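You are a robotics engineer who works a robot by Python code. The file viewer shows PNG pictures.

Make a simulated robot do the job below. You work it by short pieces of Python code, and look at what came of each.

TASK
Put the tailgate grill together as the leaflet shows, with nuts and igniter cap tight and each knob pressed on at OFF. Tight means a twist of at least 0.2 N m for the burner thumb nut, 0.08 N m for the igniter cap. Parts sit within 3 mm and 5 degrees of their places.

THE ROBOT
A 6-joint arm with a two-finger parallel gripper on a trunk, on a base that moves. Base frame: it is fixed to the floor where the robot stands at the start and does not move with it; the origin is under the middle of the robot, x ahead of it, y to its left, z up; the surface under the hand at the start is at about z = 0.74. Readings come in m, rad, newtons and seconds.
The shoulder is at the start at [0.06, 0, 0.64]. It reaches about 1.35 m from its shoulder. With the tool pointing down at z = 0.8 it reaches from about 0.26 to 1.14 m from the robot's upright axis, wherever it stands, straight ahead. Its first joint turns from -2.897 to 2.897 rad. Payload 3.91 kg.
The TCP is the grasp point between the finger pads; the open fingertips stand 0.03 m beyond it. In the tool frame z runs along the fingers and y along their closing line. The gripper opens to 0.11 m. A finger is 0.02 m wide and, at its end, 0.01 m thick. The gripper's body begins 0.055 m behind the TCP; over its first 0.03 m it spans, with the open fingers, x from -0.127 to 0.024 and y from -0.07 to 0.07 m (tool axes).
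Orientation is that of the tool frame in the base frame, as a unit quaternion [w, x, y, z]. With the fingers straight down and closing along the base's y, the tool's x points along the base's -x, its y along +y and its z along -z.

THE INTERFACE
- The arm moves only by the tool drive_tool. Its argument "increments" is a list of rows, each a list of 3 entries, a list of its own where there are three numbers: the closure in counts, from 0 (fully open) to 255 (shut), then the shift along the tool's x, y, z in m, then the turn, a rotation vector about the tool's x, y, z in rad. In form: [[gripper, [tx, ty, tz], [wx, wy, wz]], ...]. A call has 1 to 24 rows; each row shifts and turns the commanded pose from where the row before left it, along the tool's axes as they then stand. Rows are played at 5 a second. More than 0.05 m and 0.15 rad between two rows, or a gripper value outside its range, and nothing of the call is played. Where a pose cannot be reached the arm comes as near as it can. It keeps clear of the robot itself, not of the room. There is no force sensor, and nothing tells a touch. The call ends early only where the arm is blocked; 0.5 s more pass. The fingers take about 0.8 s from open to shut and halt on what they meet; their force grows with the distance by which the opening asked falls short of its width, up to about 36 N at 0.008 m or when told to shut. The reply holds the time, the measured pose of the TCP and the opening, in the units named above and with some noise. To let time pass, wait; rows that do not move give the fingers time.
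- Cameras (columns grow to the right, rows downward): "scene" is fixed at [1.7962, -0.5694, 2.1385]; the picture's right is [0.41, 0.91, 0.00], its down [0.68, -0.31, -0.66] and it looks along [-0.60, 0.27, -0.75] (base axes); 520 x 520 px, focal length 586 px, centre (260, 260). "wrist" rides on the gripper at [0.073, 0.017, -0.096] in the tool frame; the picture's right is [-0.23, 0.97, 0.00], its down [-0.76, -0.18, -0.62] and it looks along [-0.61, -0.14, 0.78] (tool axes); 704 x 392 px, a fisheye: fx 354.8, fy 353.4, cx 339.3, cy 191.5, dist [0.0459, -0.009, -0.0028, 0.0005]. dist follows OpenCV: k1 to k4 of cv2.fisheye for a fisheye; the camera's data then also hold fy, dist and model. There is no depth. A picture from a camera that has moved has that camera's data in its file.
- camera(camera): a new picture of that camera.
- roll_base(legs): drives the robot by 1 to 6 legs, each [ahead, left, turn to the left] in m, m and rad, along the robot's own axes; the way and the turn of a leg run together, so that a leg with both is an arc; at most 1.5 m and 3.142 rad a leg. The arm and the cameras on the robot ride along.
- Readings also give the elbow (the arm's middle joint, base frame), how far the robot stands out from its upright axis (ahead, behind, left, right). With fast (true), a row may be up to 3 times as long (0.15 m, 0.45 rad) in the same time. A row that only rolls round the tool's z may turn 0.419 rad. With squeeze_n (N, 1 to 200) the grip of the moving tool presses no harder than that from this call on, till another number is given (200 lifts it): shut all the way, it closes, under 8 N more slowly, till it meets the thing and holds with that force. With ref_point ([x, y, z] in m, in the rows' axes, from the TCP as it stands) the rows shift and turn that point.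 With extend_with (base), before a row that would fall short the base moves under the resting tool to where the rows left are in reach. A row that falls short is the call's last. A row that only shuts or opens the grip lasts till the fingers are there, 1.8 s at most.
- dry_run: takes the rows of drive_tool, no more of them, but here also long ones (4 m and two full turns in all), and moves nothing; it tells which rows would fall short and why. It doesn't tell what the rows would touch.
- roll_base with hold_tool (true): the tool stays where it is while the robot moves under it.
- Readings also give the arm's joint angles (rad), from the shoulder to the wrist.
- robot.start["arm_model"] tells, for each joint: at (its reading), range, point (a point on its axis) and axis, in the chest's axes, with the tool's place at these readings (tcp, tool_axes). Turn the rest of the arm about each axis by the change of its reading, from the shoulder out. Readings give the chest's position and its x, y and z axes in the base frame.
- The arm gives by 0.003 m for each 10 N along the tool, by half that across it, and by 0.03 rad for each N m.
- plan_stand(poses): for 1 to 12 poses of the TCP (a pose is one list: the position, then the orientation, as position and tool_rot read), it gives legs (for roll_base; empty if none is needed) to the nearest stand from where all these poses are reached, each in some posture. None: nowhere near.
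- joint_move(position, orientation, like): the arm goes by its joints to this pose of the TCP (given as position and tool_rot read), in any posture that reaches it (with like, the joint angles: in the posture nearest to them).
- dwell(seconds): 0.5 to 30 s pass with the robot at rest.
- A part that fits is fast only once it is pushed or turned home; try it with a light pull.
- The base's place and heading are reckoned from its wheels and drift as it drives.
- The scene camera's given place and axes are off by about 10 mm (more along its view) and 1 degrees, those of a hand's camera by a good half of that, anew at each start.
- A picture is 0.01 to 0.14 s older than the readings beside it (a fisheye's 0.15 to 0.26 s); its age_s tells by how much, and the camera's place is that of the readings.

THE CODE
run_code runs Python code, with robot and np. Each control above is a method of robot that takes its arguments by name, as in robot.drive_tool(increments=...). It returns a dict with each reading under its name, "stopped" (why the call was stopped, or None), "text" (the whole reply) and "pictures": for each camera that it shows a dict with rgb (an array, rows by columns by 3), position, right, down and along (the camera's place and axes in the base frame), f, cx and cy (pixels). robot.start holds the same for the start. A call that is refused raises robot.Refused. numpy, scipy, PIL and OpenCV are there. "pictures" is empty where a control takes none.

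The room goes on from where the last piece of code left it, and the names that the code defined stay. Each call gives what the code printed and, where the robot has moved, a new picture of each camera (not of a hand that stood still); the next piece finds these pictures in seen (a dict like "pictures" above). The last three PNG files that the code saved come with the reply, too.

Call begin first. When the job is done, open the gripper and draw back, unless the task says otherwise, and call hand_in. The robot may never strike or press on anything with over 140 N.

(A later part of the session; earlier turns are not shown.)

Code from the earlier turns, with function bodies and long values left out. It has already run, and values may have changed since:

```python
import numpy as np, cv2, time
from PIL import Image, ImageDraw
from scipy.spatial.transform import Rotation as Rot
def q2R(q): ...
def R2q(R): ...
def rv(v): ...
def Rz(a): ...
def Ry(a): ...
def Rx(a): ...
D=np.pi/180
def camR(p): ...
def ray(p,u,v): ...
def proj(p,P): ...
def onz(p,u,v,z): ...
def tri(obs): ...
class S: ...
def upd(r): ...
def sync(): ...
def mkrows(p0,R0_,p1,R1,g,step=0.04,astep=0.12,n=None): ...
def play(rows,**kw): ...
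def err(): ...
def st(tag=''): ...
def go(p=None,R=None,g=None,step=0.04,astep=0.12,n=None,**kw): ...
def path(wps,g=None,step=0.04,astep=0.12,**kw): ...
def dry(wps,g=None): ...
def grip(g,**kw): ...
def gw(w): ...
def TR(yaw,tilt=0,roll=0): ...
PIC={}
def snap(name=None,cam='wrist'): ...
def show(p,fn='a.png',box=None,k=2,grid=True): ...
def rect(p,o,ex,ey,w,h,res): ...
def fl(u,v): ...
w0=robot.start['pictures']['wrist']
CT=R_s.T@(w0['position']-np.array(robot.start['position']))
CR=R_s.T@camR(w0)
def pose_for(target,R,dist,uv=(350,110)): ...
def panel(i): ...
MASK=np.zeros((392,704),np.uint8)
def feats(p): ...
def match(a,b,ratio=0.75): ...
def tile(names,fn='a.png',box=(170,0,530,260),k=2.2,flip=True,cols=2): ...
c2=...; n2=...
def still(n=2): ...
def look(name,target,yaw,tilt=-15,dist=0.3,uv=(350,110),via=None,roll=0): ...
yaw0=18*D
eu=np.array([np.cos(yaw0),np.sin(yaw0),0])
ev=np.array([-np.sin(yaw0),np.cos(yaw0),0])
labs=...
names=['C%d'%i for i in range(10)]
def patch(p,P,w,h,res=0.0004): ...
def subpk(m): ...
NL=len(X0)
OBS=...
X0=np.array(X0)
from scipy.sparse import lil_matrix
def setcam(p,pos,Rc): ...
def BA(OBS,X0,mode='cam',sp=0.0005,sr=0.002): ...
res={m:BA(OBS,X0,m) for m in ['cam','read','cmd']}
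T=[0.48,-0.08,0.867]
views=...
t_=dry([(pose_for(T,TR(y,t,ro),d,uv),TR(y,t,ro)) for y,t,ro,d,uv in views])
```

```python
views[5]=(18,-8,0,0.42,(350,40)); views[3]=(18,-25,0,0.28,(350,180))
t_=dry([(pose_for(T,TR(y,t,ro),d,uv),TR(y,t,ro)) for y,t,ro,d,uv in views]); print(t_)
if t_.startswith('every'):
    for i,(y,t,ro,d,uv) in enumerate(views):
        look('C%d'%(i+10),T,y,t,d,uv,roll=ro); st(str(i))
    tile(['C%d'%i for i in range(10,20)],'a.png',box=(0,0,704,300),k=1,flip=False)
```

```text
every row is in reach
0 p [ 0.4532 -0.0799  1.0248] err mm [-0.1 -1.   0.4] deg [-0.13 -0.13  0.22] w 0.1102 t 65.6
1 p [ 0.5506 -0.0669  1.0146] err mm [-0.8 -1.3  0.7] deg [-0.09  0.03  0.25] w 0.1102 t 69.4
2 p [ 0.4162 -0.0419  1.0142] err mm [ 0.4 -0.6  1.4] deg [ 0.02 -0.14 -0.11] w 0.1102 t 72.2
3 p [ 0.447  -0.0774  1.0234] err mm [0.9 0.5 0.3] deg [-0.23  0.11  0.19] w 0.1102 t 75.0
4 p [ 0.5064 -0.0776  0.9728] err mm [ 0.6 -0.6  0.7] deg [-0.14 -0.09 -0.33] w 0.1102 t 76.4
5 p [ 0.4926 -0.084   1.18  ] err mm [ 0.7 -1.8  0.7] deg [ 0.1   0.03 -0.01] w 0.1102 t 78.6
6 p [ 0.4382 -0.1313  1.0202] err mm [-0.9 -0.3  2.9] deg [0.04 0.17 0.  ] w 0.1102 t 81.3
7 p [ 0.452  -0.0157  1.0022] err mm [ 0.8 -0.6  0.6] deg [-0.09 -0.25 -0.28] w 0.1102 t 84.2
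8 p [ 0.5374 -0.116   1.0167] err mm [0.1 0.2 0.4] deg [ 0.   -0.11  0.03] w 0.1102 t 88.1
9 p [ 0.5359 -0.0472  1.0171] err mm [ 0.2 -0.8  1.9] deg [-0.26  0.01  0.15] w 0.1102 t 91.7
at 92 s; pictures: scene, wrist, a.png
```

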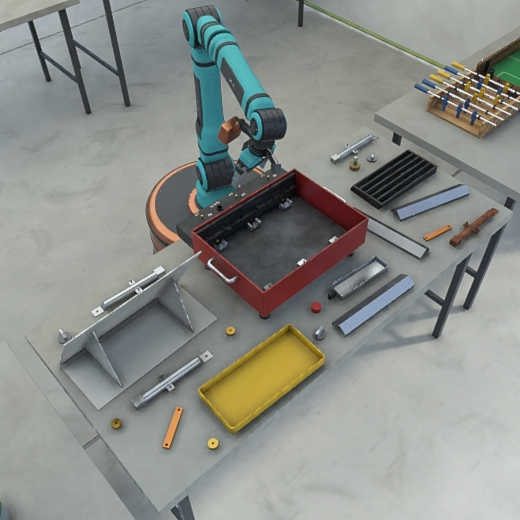

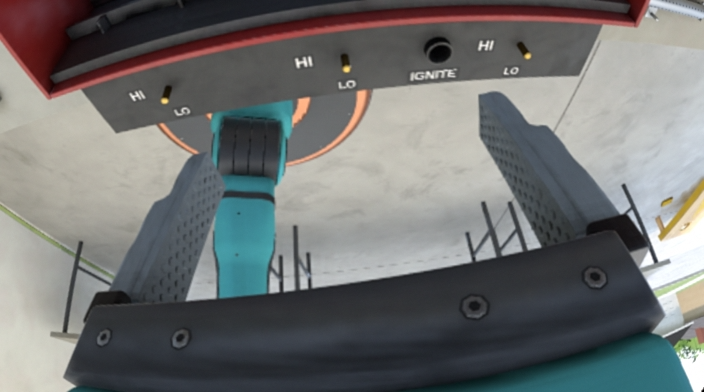

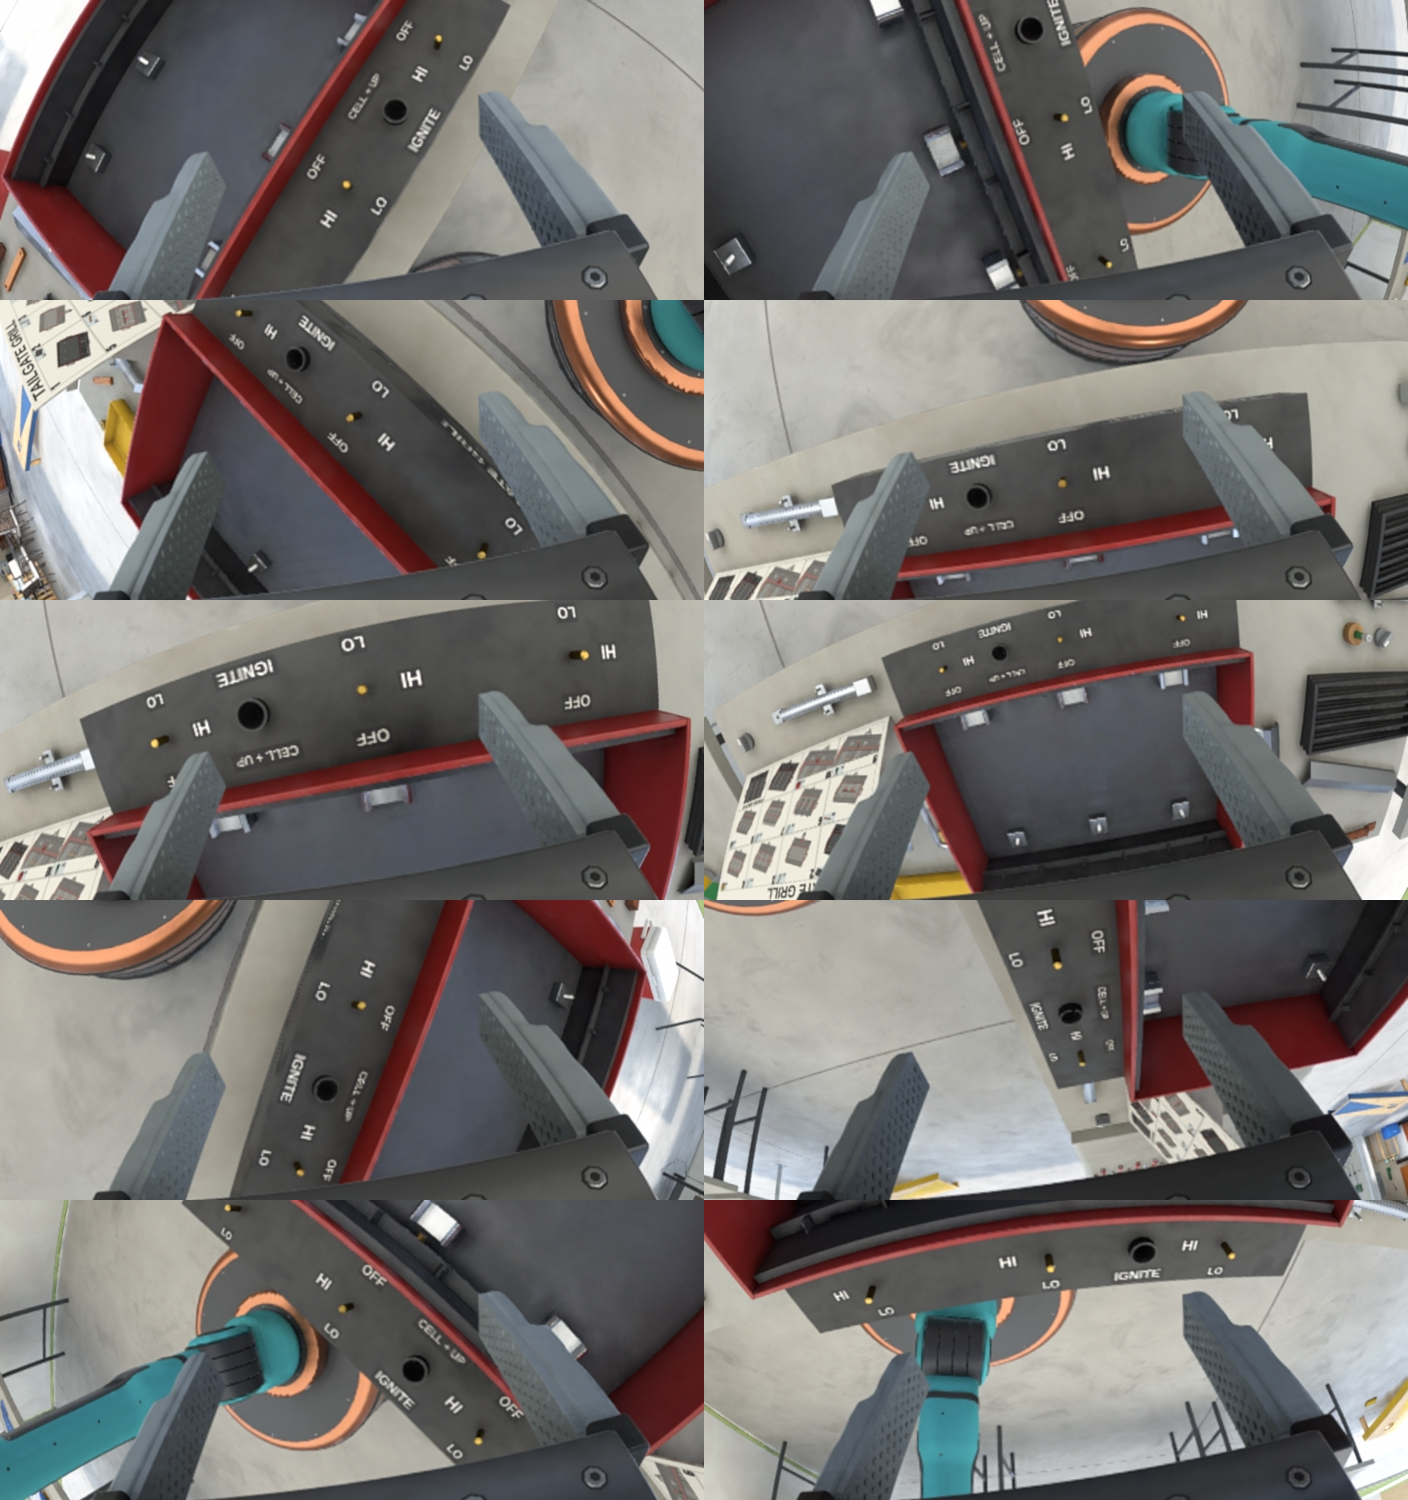

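```python
HE=res['cam'][0]
def cor(p,he=None):
    he=HE if he is None else he
    Rc=camR(p); return setcam(p,p['position']+Rc@he[:3],Rc@rv(he[3:]))
OBS2=[o for o in OBS if o[1]>=NL]
X1=res['cam'][1].copy()
labs_w=[v[1] for v in labs.values()]
names=['C%d'%i for i in range(20)]
for k in range(NL):
    P=X1[k]; w=labs_w[k]*0.92; ref=cor(PIC['C0']); t,_=patch(ref,P,w,0.016); l=[]
    for nm in names:
        q=cor(PIC[nm]); im,mk=patch(q,P,w+0.016,0.032)
        m=cv2.matchTemplate(im,t,cv2.TM_CCOEFF_NORMED); i,j,v=subpk(m)
        if v>0.8 and mk[int(j):int(j)+t.shape[0],int(i):int(i)+t.shape[1]].min()>200:
            Q=P+ev*(i*0.0004-0.008)+eu*(j*0.0004-0.008); l.append((nm,k,proj(q,Q)))
    print(k,len(l),end='; '); OBS2+=l
res={m:BA(OBS2,X1,m) for m in ['cam','read','cmd']}
for m in res: print(m,res[m][1][:3].ravel())
for nm in names: print(nm,np.round(res['cam'][2][nm][:3]*1000,1),np.round(res['cam'][2][nm][3:]/D,2),np.round(res['read'][2][nm][:3]*1000,1),np.round(res['cmd'][2][nm][:3]*1000,1))
```

```text
0 20; 1 19; 2 19; 3 16; 4 12; 5 10; 6 15; 7 6; 8 3; cam t [-0.7405 -2.2017  4.4386] r [-0.8604 -0.0268  0.2371] sd [0.2975 0.471  0.8127] [0.0809 0.0678 0.0847] 
  med px 0.0528289639219679 pose rms [0.3457 0.3616 0.5038] [0.0665 0.1106 0.0929] cost 122.46498750373605
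read t [-2.775  -3.0149  2.0622] r [-0.5725  0.1428  0.191 ] sd [0.2975 0.4718 0.8133] [0.0805 0.0676 0.0846] 
  med px 0.053362601779667784 pose rms [0.3441 0.4364 0.5647] [0.0646 0.1135 0.1125] cost 148.02404652378618
cmd t [-2.2594 -3.0778  1.7216] r [-0.5658  0.0622  0.238 ] sd [0.2987 0.4741 0.8148] [0.0807 0.0677 0.0848] 
  med px 0.050020762720293994 pose rms [0.2875 0.3221 0.5008] [0.0883 0.1219 0.1416] cost 155.0816038208502
cam [ 0.4537 -0.0848  0.8657  0.471  -0.0483  0.8657  0.5092 -0.0666  0.8657]
read [ 0.4524 -0.0849  0.8657  0.4698 -0.0482  0.8657  0.5082 -0.0666  0.8657]
cmd [ 0.4519 -0.084   0.8643  0.4694 -0.0472  0.8642  0.5078 -0.0657  0.8641]
C0 [ 0.1 -0.3  0.2] [-0.1  -0.02  0.06] [ 0.1 -0.3 -0.4] [0.1 0.5 0.2]
C1 [ 0.2 -0.5 -0.2] [-0.07 -0.03 -0.04] [-0.2 -0.   0.1] [-0.1 -0.3  0.2]
C2 [-0.3  0.2 -0.4] [ 0.1   0.06 -0.  ] [ 0.5 -0.1 -0.3] [0. 0. 0.]
C3 [ 0.3 -0.4  0.4] [-0.02 -0.03 -0.07] [-0.1  0.6  0.9] [ 0.3  0.4 -0.1]
C4 [ 0.1 -0.3  0.2] [-0.07 -0.01  0.03] [ 0.4 -0.1 -0.2] [-0.3 -0.2  0.1]
C5 [ 0.2  0.3 -0.1] [ 0.09 -0.04  0.09] [-0.4  0.1 -0.1] [ 0.1  0.2 -0.1]
C6 [-0.1  0.4 -0.4] [0.02 0.05 0.02] [-0.3  0.3  0.7] [-0.2 -0.2  0.1]
C7 [0.  0.4 0. ] [ 0.08 -0.   -0.01] [0.  0.2 0.2] [ 0.4 -0.1 -0.1]
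C8 [-0.2  0.1 -0.3] [-0.04  0.04  0.01] [-0.3  0.4  0. ] [ 0.   0.1 -0.2]
C9 [ 0.6 -0.7  0. ] [-0.1  -0.13  0.04] [ 0.2 -0.2  0. ] [-0.  0.  0.]
C10 [ 0.1  0.2 -0.3] [ 0.06 -0.    0.03] [ 0.2 -0.1 -0.4] [ 0.1 -0.3 -0.6]
C11 [ 0.2 -0.1 -0.2] [-0.02 -0.07  0.03] [0.3 0.1 0. ] [ 0.  -0.2  0. ]
C12 [-0.3  0.1  0.3] [-0.01  0.02 -0.06] [-0.3 -0.3 -0. ] [-0.2 -0.2  0.2]
C13 [0.4 0.2 0.1] [ 0.05 -0.1  -0.  ] [-0.2 -0.3  0. ] [-0.2 -0.  -0.2]
C14 [-0.4  0.2  0.3] [-0.06  0.07  0.02] [ 0.  0. -0.] [ 0.3 -0.  -0.3]
C15 [-0.   0.   0.4] [ 0.02 -0.01 -0.04] [-0.2  0.2  0. ] [-0.1  0.   0.2]
C16 [ 0.2  0.2 -0.5] [0.05 0.02 0.03] [ 0.7 -0.2 -0.9] [-0.2  0.  -0.1]
C17 [-0.6 -0.7  0.6] [-0.18  0.08 -0.11] [ 0.  -0.2  0.3] [0.2 0.  0.3]
C18 [-0.3  0.2 -0.5] [ 0.05  0.02 -0.03] [-0.1  0.   0.2] [-0.1  0.5 -0.1]
C19 [0.  0.2 0.2] [0.05 0.03 0.03] [-0.3 -0.2 -0.2] [-0.2 -0.3  0.5]
at 92 s; pictures: none, as the robot has not moved
```

```python
CTt=CT+CR@res['read'][0][:3]; CRt=CR@rv(res['read'][0][3:]); HE=res['cam'][0]
print(CTt,CRt)
def tool_from_cam(p):
    q=cor(p); R=camR(q)@CRt.T; return q['position']-R@CTt,R
def meanR(Rs): return Rot.from_matrix(np.array(Rs)).mean().as_matrix()
E=[];
for nm in names+['L%d'%i for i in range(1,13)]:
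    p=PIC[nm]; a,Ra=tool_from_cam(p); m=(a+p['tp'])/2; Rm=meanR([Ra,p['tR']])
    E.append(np.r_[(m-p['cp'])*1000,Rot.from_matrix(Rm@p['cR'].T).as_rotvec()/D,(a-p['tp'])*1000,Rot.from_matrix(Ra@p['tR'].T).as_rotvec()/D])
E=np.array(E); print(E[:20].mean(0),E[:20].std(0)); print(E[20:].mean(0),E[20:].std(0))
for nm in PIC:
    p=PIC[nm]
    if 'raw' not in p: p['raw']={k:p[k] for k in('position','right','down','along')}
def fuse(p,wc=0.0,off=np.zeros(3)):
    q=dict(p,**p['raw']); a,Ra=tool_from_cam(q)
    m=(a+p['tp'])/2; Rm=meanR([Ra,p['tR']])
    m=(1-wc)*m+wc*(p['cp']+off)
    return m,Rm
bak={nm:dict(PIC[nm]) for nm in PIC}
for wc in (0,0.33):
    for nm in PIC:
        m,Rm=fuse(bak[nm],wc,E[:20,:3].mean(0)/1000); PIC[nm]=setcam(bak[nm],m+Rm@CTt,Rm@CRt)
    r_=BA(OBS2,res['cam'][1],'cam')
for nm in PIC: PIC[nm]=bak[nm]
```

```text
[ 0.072   0.0157 -0.0926] [[-0.2306 -0.7536 -0.6155]
 [ 0.973  -0.1805 -0.1437]
 [-0.0027 -0.6321  0.7749]]
[ 0.7678 -0.7881  0.3186 -0.0596 -0.0932 -0.026   1.0652 -0.1159 -1.0019  0.0045 -0.041   0.0243] [0.5252 0.6117 0.6369 0.1333 0.1537 0.1395 0.8549 0.7999 0.856  0.1503 0.1519 0.1024]
[ 0.2392 -0.1978  1.7728 -0.0289 -0.1244 -0.1805  2.233   0.6661 -0.2439 -0.0112 -0.2448 -0.0476] [0.6387 0.8179 0.6627 0.0485 0.1434 0.0672 0.8372 1.1915 0.4251 0.0598 0.1102 0.0681]
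cam t [-0.0066 -0.0154  0.0194] r [-0.0025  0.0018 -0.0008] sd [0.2967 0.4755 0.8091] [0.0806 0.0678 0.0844] 
  med px 0.05053048366281132 pose rms [0.2564 0.3432 0.5075] [0.0581 0.1042 0.0972] cost 110.68235579983372
cam t [ 0.0704  0.024  -0.073 ] r [ 0.0236 -0.0008 -0.0136] sd [0.2965 0.4758 0.8091] [0.0805 0.0677 0.0844] 
  med px 0.04908410443431421 pose rms [0.1992 0.2801 0.4841] [0.0531 0.1041 0.102 ] cost 100.54483979474429
at 92 s; pictures: none, as the robot has not moved
```

```python
X=res['cam'][1][:NL]; print(np.degrees(np.arctan2(X[4,0]-X[7,0],X[7,1]-X[4,1])),np.degrees(np.arctan2(X[2,0]-X[8,0],X[8,1]-X[2,1])))
YAW0=17.9
S.BR=Rz(-YAW0*D); S.Bt=np.zeros(3)   # reported frame -> work frame
OFF=S.BR@E[:20,:3].mean(0)/1000; HB=S.BR@E[:20,6:9].mean(0)/2000
for nm in PIC:
    p=PIC[nm]; m,Rm=fuse(p,0.33,E[:20,:3].mean(0)/1000); m=S.BR@m; Rm=S.BR@Rm
    PIC[nm]=dict(setcam(p,m+Rm@CTt,Rm@CRt),fp=m,fR=Rm)
S.cp=S.BR@S.cp+OFF; S.cR=S.BR@S.cR
def upd(r):
    S.r=r; S.p=S.BR@np.array(r['position'])+S.Bt+HB; S.R=S.BR@q2R(r['tool_rot']); S.w=r['gripper_width']; S.q=np.array(r['joint angles'])
    S.elbow=S.BR@np.array(r['elbow'])+S.Bt
    b=r['robot x, y, heading']; S.base=np.r_[(S.BR@[b[0],b[1],0]+S.Bt)[:2],b[2]+np.arctan2(S.BR[1,0],S.BR[0,0])]
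    return r
upd(S.r)
def snap(name=None,wc=0.33):
    r=robot.camera(camera='wrist'); p=dict(r['pictures']['wrist'])
    a,Ra=tool_from_cam(p); a=S.BR@a+S.Bt-HB; Ra=S.BR@Ra
    m=(a+S.p)/2; Rm=meanR([Ra,S.R]); S.mp=m.copy(); S.mR=Rm
    if np.linalg.norm(m-S.cp)<0.003: m=(1-wc)*m+wc*S.cp
    p=dict(setcam(p,m+Rm@CTt,Rm@CRt),fp=m,fR=Rm,cp=S.cp.copy(),cR=S.cR.copy(),w=S.w,mp=S.mp)
    if name: PIC[name]=p
    return p
w0t=setcam(w0,CTt,CRt)   # camera in tool frame
def pose_for(target,R,dist,uv=(350,110)):
    d=R@ray(w0t,*uv); return np.asarray(target)-d*dist-R@CTt
from PIL import ImageFont
FONT=ImageFont.load_default()
def top(p,z,u0,u1,v0,v1,res=0.0005,grid=0.02,gain=1.0,mask=False):
    # u up, v to the left
    p=PIC[p] if isinstance(p,str) else p
    im=rect(p,[u1,v1,z],[0,-1,0],[-1,0,0],v1-v0,u1-u0,res)
    if gain!=1: im=(255*(im/255.)**(1/gain)).astype(np.uint8)
    im=Image.fromarray(im)
    if grid: ticks(im,v1,-res,u1,-res,grid)
    return im
def ticks(im,x0,dx,y0,dy,grid):
    d=ImageDraw.Draw(im); W,H=im.size
    xs=[x*grid for x in range(int(np.ceil(min(x0,x0+dx*W)/grid)),int(np.floor(max(x0,x0+dx*W)/grid))+1)]
    ys=[x*grid for x in range(int(np.ceil(min(y0,y0+dy*H)/grid)),int(np.floor(max(y0,y0+dy*H)/grid))+1)]
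    for x in xs:
        i=(x-x0)/dx-0.5; d.text((i-10,0),'%d'%round(x*1000),fill=(255,255,0))
        for y in ys:
            j=(y-y0)/dy-0.5; d.line([i-2,j,i+2,j],fill=(0,255,0)); d.line([i,j-2,i,j+2],fill=(0,255,0))
    for y in ys: d.text((0,(y-y0)/dy-5),'%d'%round(y*1000),fill=(255,255,0))
def cat(ims,fn='a.png',cols=2):
    W=max(i.width for i in ims)+4; H=max(i.height for i in ims)+4; out=Image.new('RGB',(W*min(cols,len(ims)),H*((len(ims)+cols-1)//cols)),(255,255,255))
    for i,im in enumerate(ims): out.paste(im,((i%cols)*W,(i//cols)*H))
    out.save(fn)
def crop(p,P,h=50,k=6,gain=1.0,marks=None,w=None):
    p=PIC[p] if isinstance(p,str) else p
    uv=proj(p,P) if len(P)==3 else np.array(P); w=w or h
    x0,y0=int(uv[0])-w,int(uv[1])-h
    im=Image.fromarray(p['rgb']).crop((x0,y0,x0+2*w,y0+2*h)).resize((2*w*k,2*h*k),Image.BICUBIC)
    if gain!=1: im=Image.fromarray((255*(np.array(im)/255.)**(1/gain)).astype(np.uint8))
    d=ImageDraw.Draw(im); stp=10 if k>=4 else 20
    for x in range((x0//stp+1)*stp,x0+2*w,stp):
        i=(x-x0+0.5)*k-0.5; d.text((i-8,6),str(x),fill=(255,255,0)); d.line([i,0,i,5],fill=(255,255,0))
        for y in range((y0//stp+1)*stp,y0+2*h,stp):
            j=(y-y0+0.5)*k-0.5; d.point([i,j],fill=(0,255,0)); d.point([i+1,j],fill=(0,255,0))
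    for y in range((y0//stp+1)*stp,y0+2*h,stp):
        j=(y-y0+0.5)*k-0.5; d.text((7,j-5),str(y),fill=(255,255,0)); d.line([0,j,5,j],fill=(255,255,0))
    for mi,m in enumerate(marks or []):
        q=(proj(p,np.atleast_2d(m))-[x0,y0]+0.5)*k-0.5; col=[(255,0,255),(0,255,255),(255,80,0),(0,255,0)][mi%4]
        if len(q)==1: d.ellipse([q[0,0]-2,q[0,1]-2,q[0,0]+2,q[0,1]+2],outline=col)
        else: d.line([tuple(x) for x in q],fill=col)
    return im
def T3(*a):
    P,e=tri([(PIC[a[i]],a[i+1],a[i+2]) for i in range(0,len(a),3)]); print(np.round(P*1000,1),e); return P
st()
LAB=(S.BR@X.T).T; print(LAB)
top('C15',0.8657,0.36,0.84,-0.46,0.06,0.0004,0.02,1.3).save('a.png')
```

```text
17.995971182724634 17.789321197565283
 p [ 0.4959 -0.2098  1.0166] err mm [-0.  -0.1  1.1] deg [-0.25  0.09  0.15] w 0.1102 t 91.7
[[ 0.4056 -0.2202  0.8657]
 [ 0.4334 -0.1907  0.8657]
 [ 0.4641 -0.2199  0.8657]
 [ 0.4073 -0.2896  0.8657]
 [ 0.4342 -0.3306  0.8655]
 [ 0.4059 -0.3602  0.8656]
 [ 0.4634 -0.2898  0.8656]
 [ 0.4337 -0.0513  0.8658]
 [ 0.4644 -0.0809  0.8664]]
at 92 s; pictures: a.png
```

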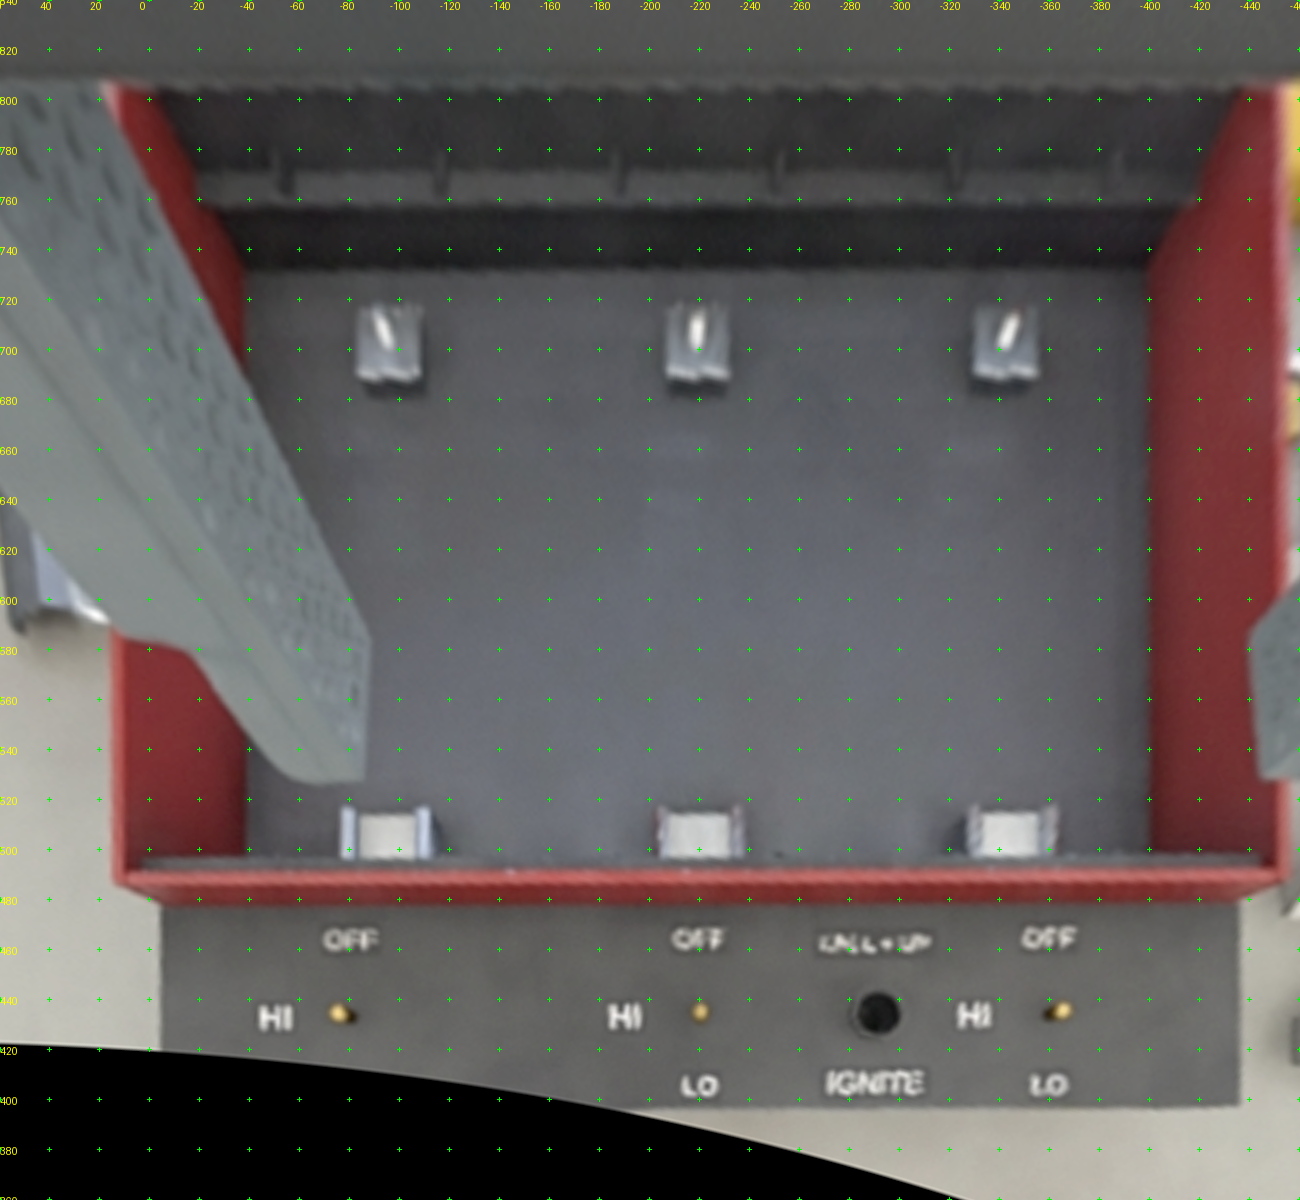

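```python
VC=-0.2203
look('I0',[0.52,VC,0.82],-175,0,0.24,(350,130)); print(S.cp)
look('I1',[0.53,VC,0.82],-100,-10,0.25,(350,110)); print(S.cp)
look('I2',[0.75,VC,0.82],-80,-10,0.25,(350,110)); print(S.cp)
look('I3',[0.76,VC,0.83],0,0,0.24,(350,120)); print(S.cp)
look('I4',[0.75,VC,0.82],80,-10,0.25,(350,110)); print(S.cp)
look('I5',[0.53,VC,0.82],110,-10,0.25,(350,110)); print(S.cp)
cat([crop(n,(350,130),h=130,w=190,k=2,gain=1.6) for n in ['I0','I1','I2','I3','I4','I5']],'a.png')
```

```text
[ 0.564  -0.2203  0.9367]
[ 0.534  -0.2078  0.9562]
[ 0.7495 -0.2072  0.9562]
[ 0.722  -0.2179  0.9499]
[ 0.746  -0.2328  0.9562]
[ 0.5328 -0.2331  0.9562]
at 108 s; pictures: scene, wrist, a.png
```

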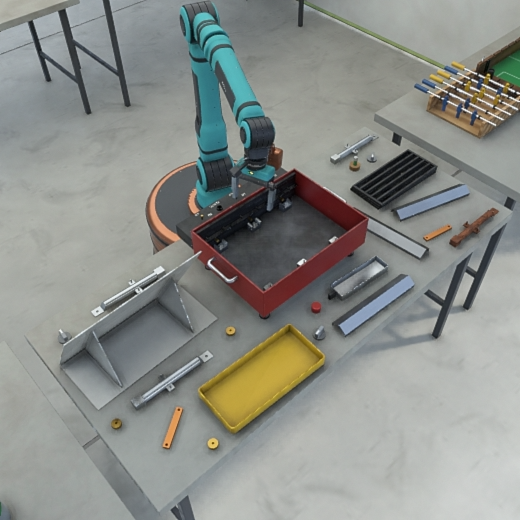

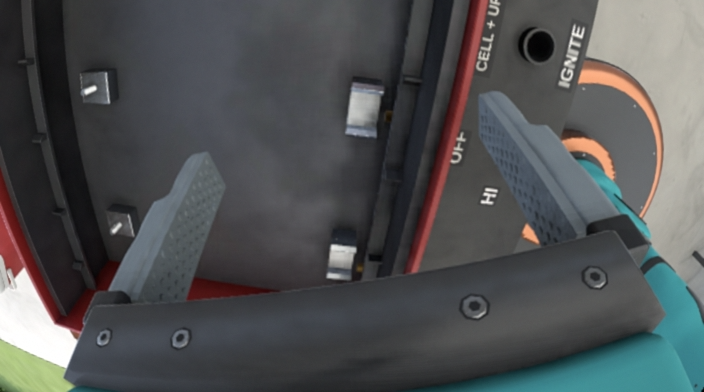

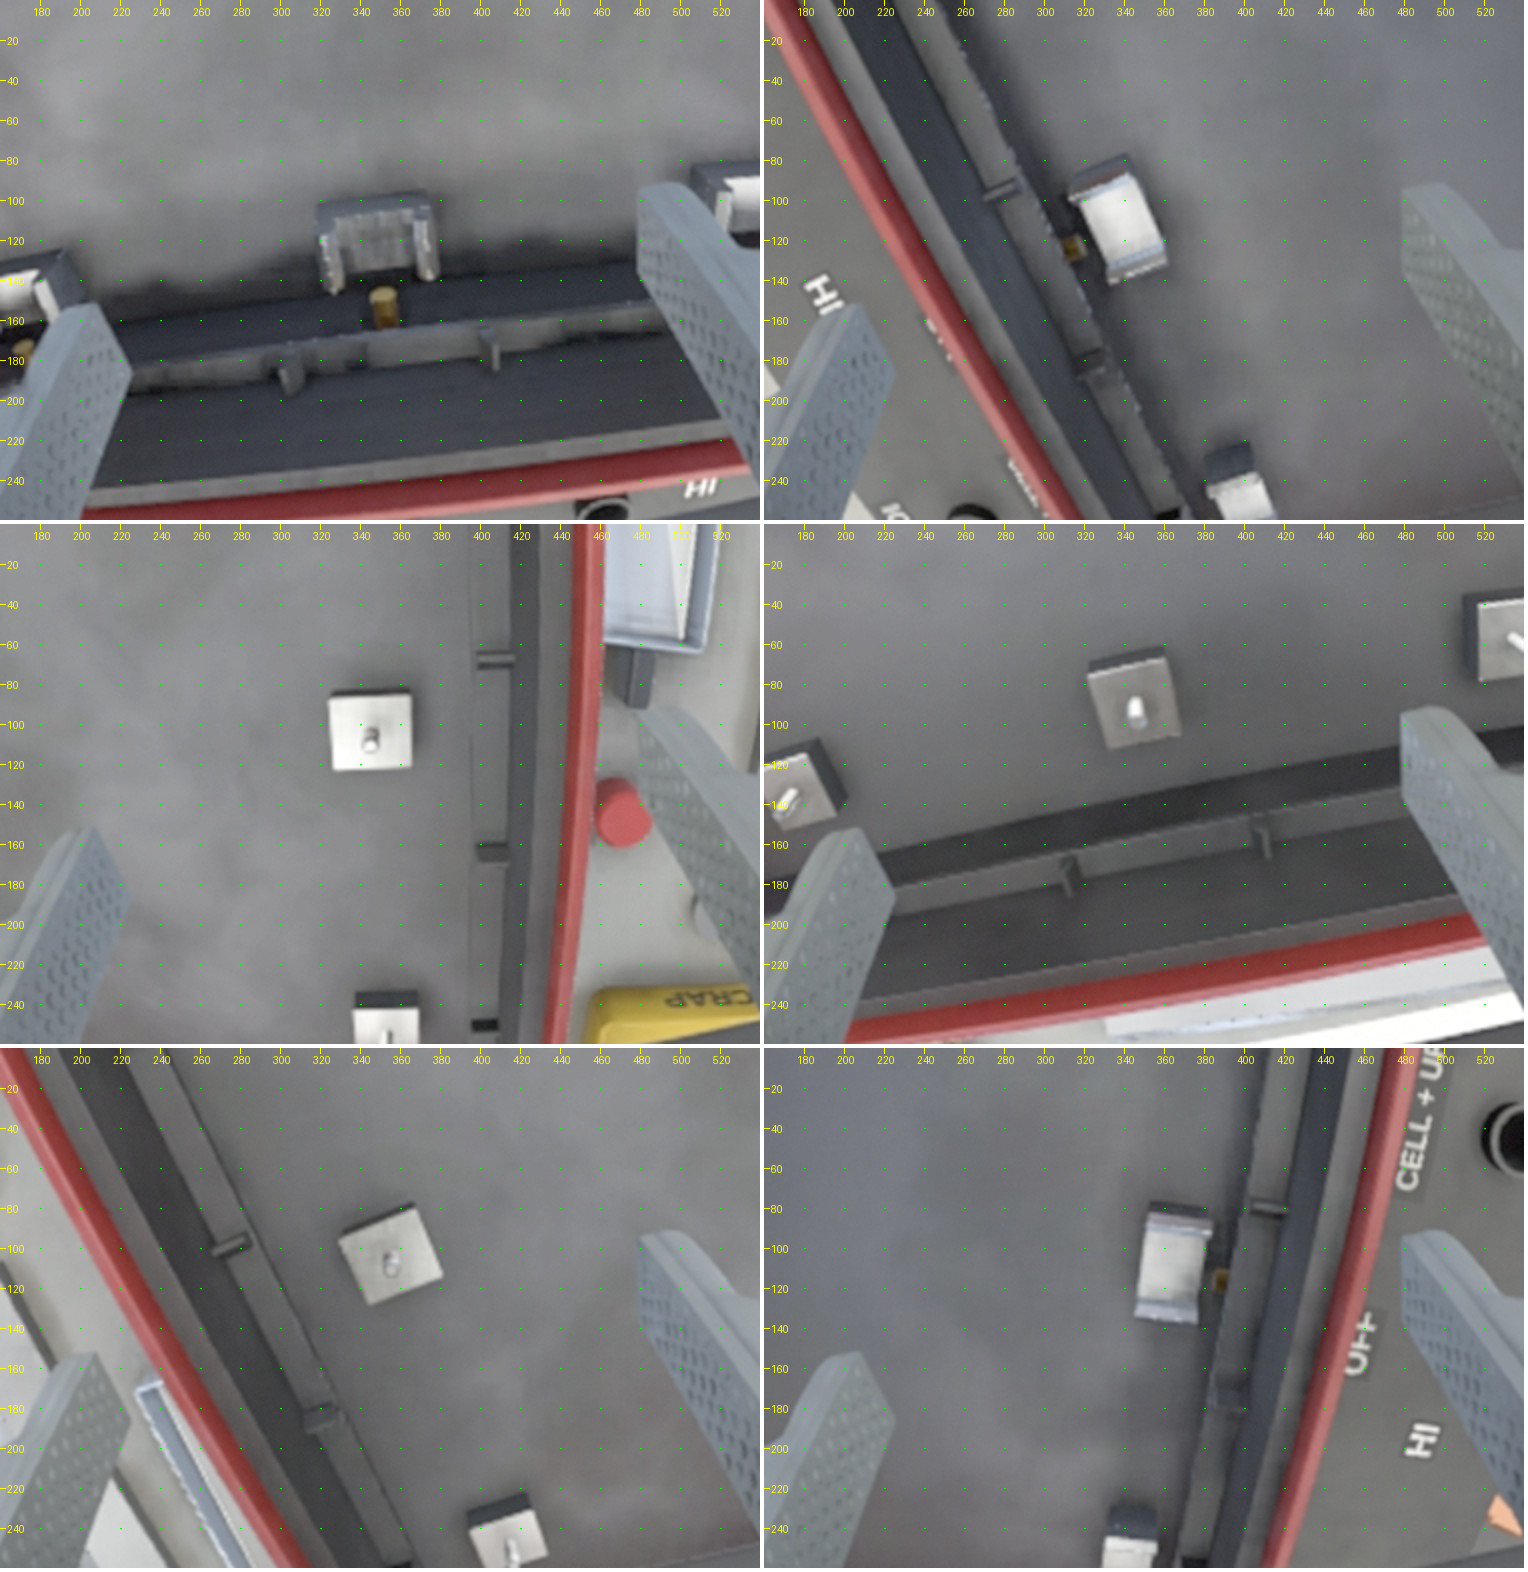

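```python
cat([crop(n,c_,h=42,k=6,gain=1.3) for n,c_ in [('I2',(346,104)),('I3',(345,90)),('I4',(355,103)),('I0',(350,128)),('I1',(335,110)),('I5',(365,110))]],'a.png',3)
```

```text
at 108 s; pictures: a.png
```

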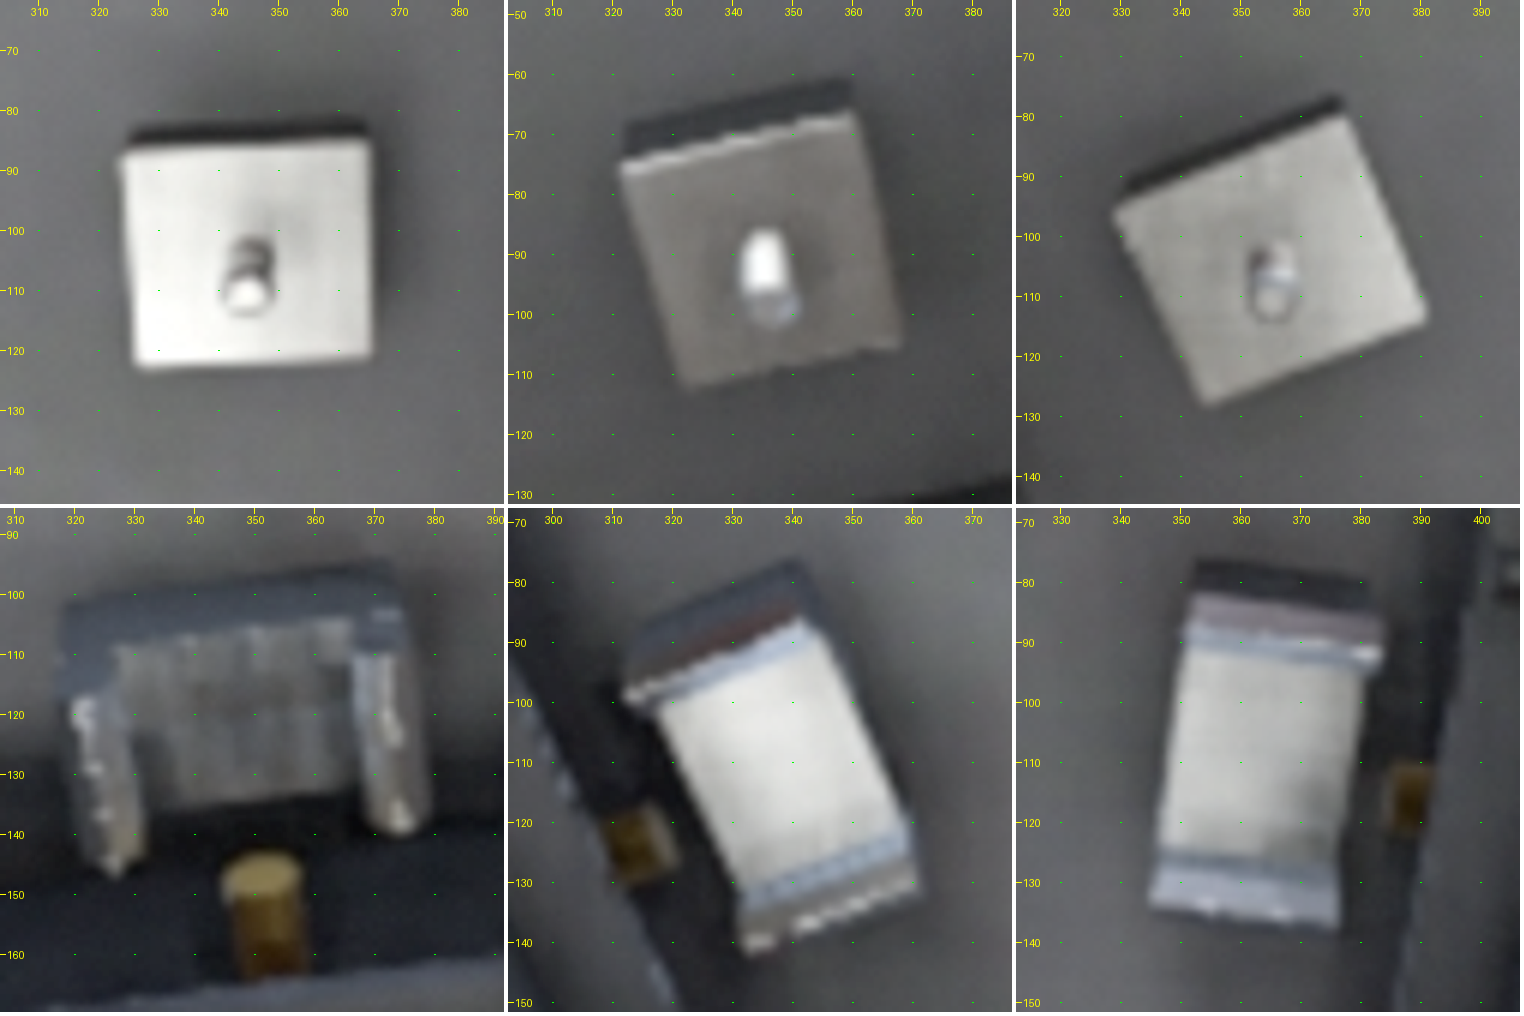

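```python
print('pedestal')
T3('I2',323.5,87,'I3',360,66,'I4',381.3,114);T3('I2',365,85,'I3',368.3,105.3,'I4',344.5,128.5);T3('I2',365.3,121,'I3',332,112.3,'I4',328.7,95.5);T3('I2',326,123,'I3',321.3,75,'I4',367.7,80)
print('stud top'); T3('I2',344.8,110.5,'I3',346.8,98.5,'I4',355.3,110.7)
print('jet end'); T3('I0',351.3,146.5,'I1',318.5,122,'I5',384.7,116)
print('cradle wall tops'); T3('I0',326.5,146,'I1',311.7,98.5,'I5',376.3,137.5); T3('I0',374,139,'I1',332.5,141.5,'I5',383.7,91.5);T3('I0',321.5,117.5,'I1',341.5,86.5,'I5',345,134); T3('I0',371,110,'I1',361.5,131,'I5',351,87.5)
print('tabs rear'); T3('I2',407,67.5,'I3',410.5,160,'I4',319,187);T3('I2',406,165,'I3',313.5,178,'I4',275,100)
print('tabs front'); T3('I0',305,190,'I1',278,96,'I5',392,177);T3('I0',406,178,'I1',323,182,'I5',411,81)
cat([crop(n,P,h=42,k=6,gain=1.5) for n,P in [('C2',(0.75,VC,0.82)),('C10',(0.75,VC,0.82)),('C15',(0.75,VC,0.82)),('C2',(0.51,VC,0.82)),('C11',(0.51,VC,0.82)),('C18',(0.51,VC,0.82))]],'a.png',3)
```

```text
pedestal
[ 731.  -206.1  808.9] [0.5, 0.1, 0.5]
[ 760.6 -206.1  810.1] [0.7, 0.7, 0.3]
[ 760.6 -233.4  809.5] [1.2, 0.5, 1.0]
[ 730.9 -233.5  809.5] [0.5, 0.4, 0.5]
stud top
[ 746.  -219.6  824.5] [0.6, 0.9, 0.7]
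jet end
[ 506.1 -220.   822.4] [0.9, 0.6, 0.9]
cradle wall tops
[ 508.9 -202.9  821.8] [0.7, 0.5, 0.6]
[ 509.5 -236.9  822.2] [1.5, 1.4, 0.5]
[ 531.4 -203.1  822.3] [1.4, 0.8, 1.1]
[ 532.  -237.   822.9] [1.8, 1.6, 0.8]
tabs rear
[ 785.6 -186.6  851.4] [1.7, 1.5, 1.5]
[ 786.  -252.   849.6] [1.7, 1.2, 1.0]
tabs front
[ 497.2 -187.5  852.2] [0.3, 0.5, 0.6]
[ 497.5 -252.5  852.2] [1.2, 0.9, 0.3]
at 108 s; pictures: a.png
```

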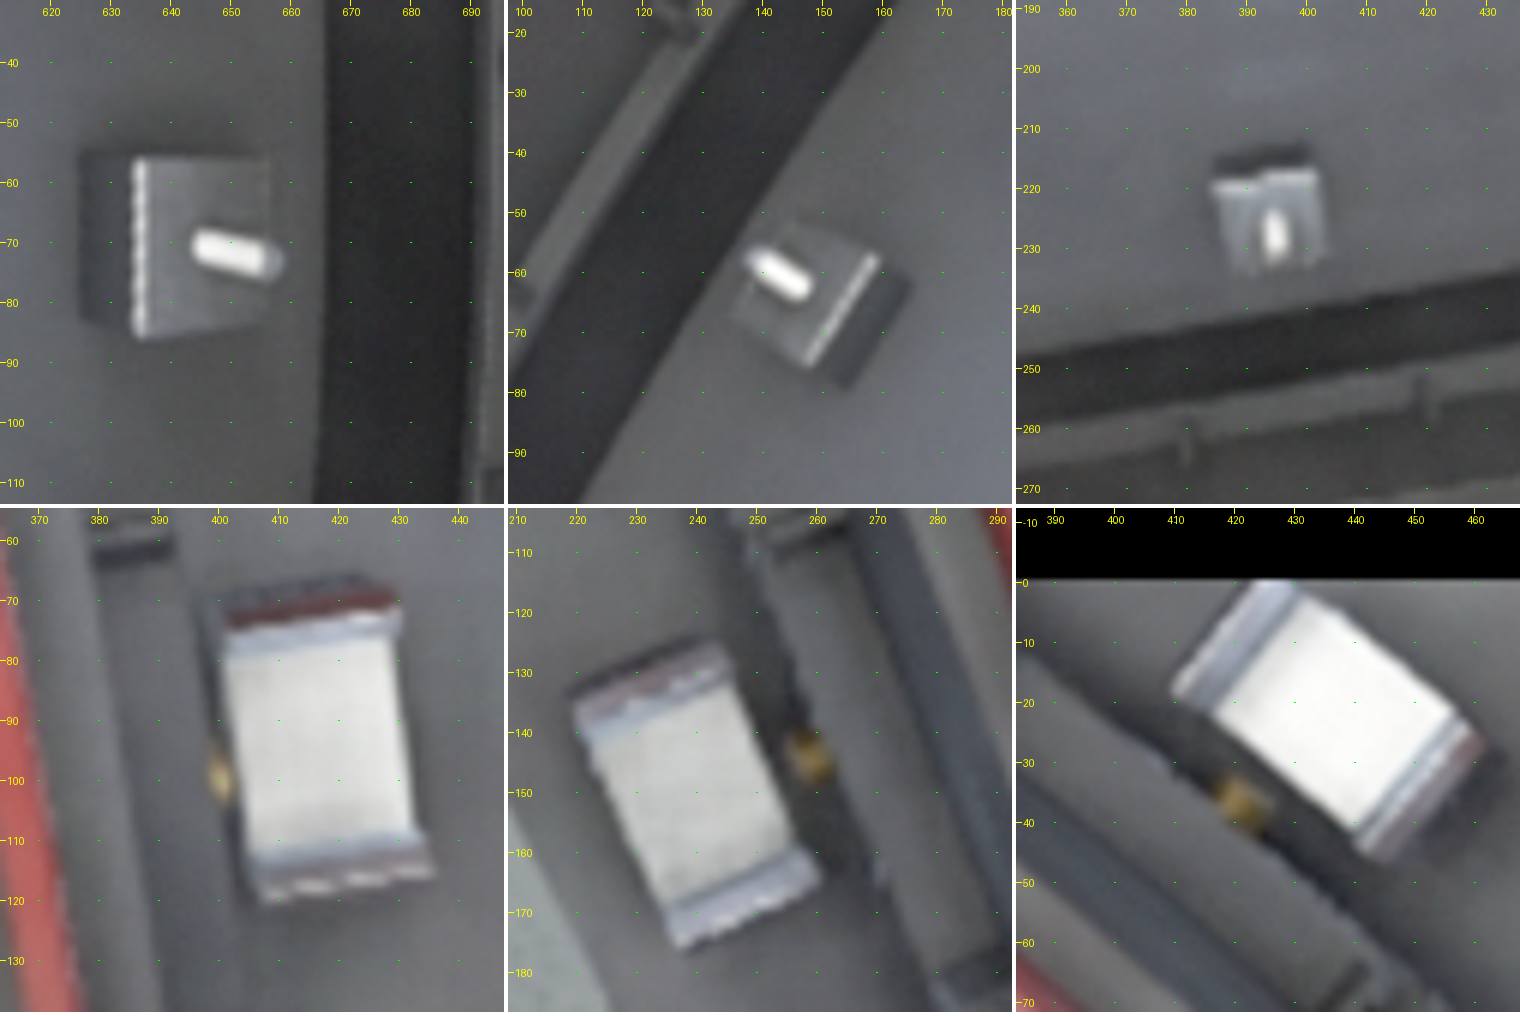

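```python
go([0.6,-0.2,1.03],TR(0,0))
look('P0',[0.90,-0.12,0.75],0,-15,0.33); show(PIC['P0'],'a.png')
look('P1',[0.86,0.25,0.75],10,-15,0.36); show(PIC['P1'],'b.png')
look('P2',[0.53,0.33,0.75],10,-15,0.33); show(PIC['P2'],'c.png'); st()
```

```text
p [0.5131 0.3321 0.9649] err mm [ 0.2 -2.3 -0.4] deg [ 0.18 -0.2   0.21] w 0.1102 t 120.6
at 121 s; pictures: scene, wrist, a.png, b.png, c.png
```

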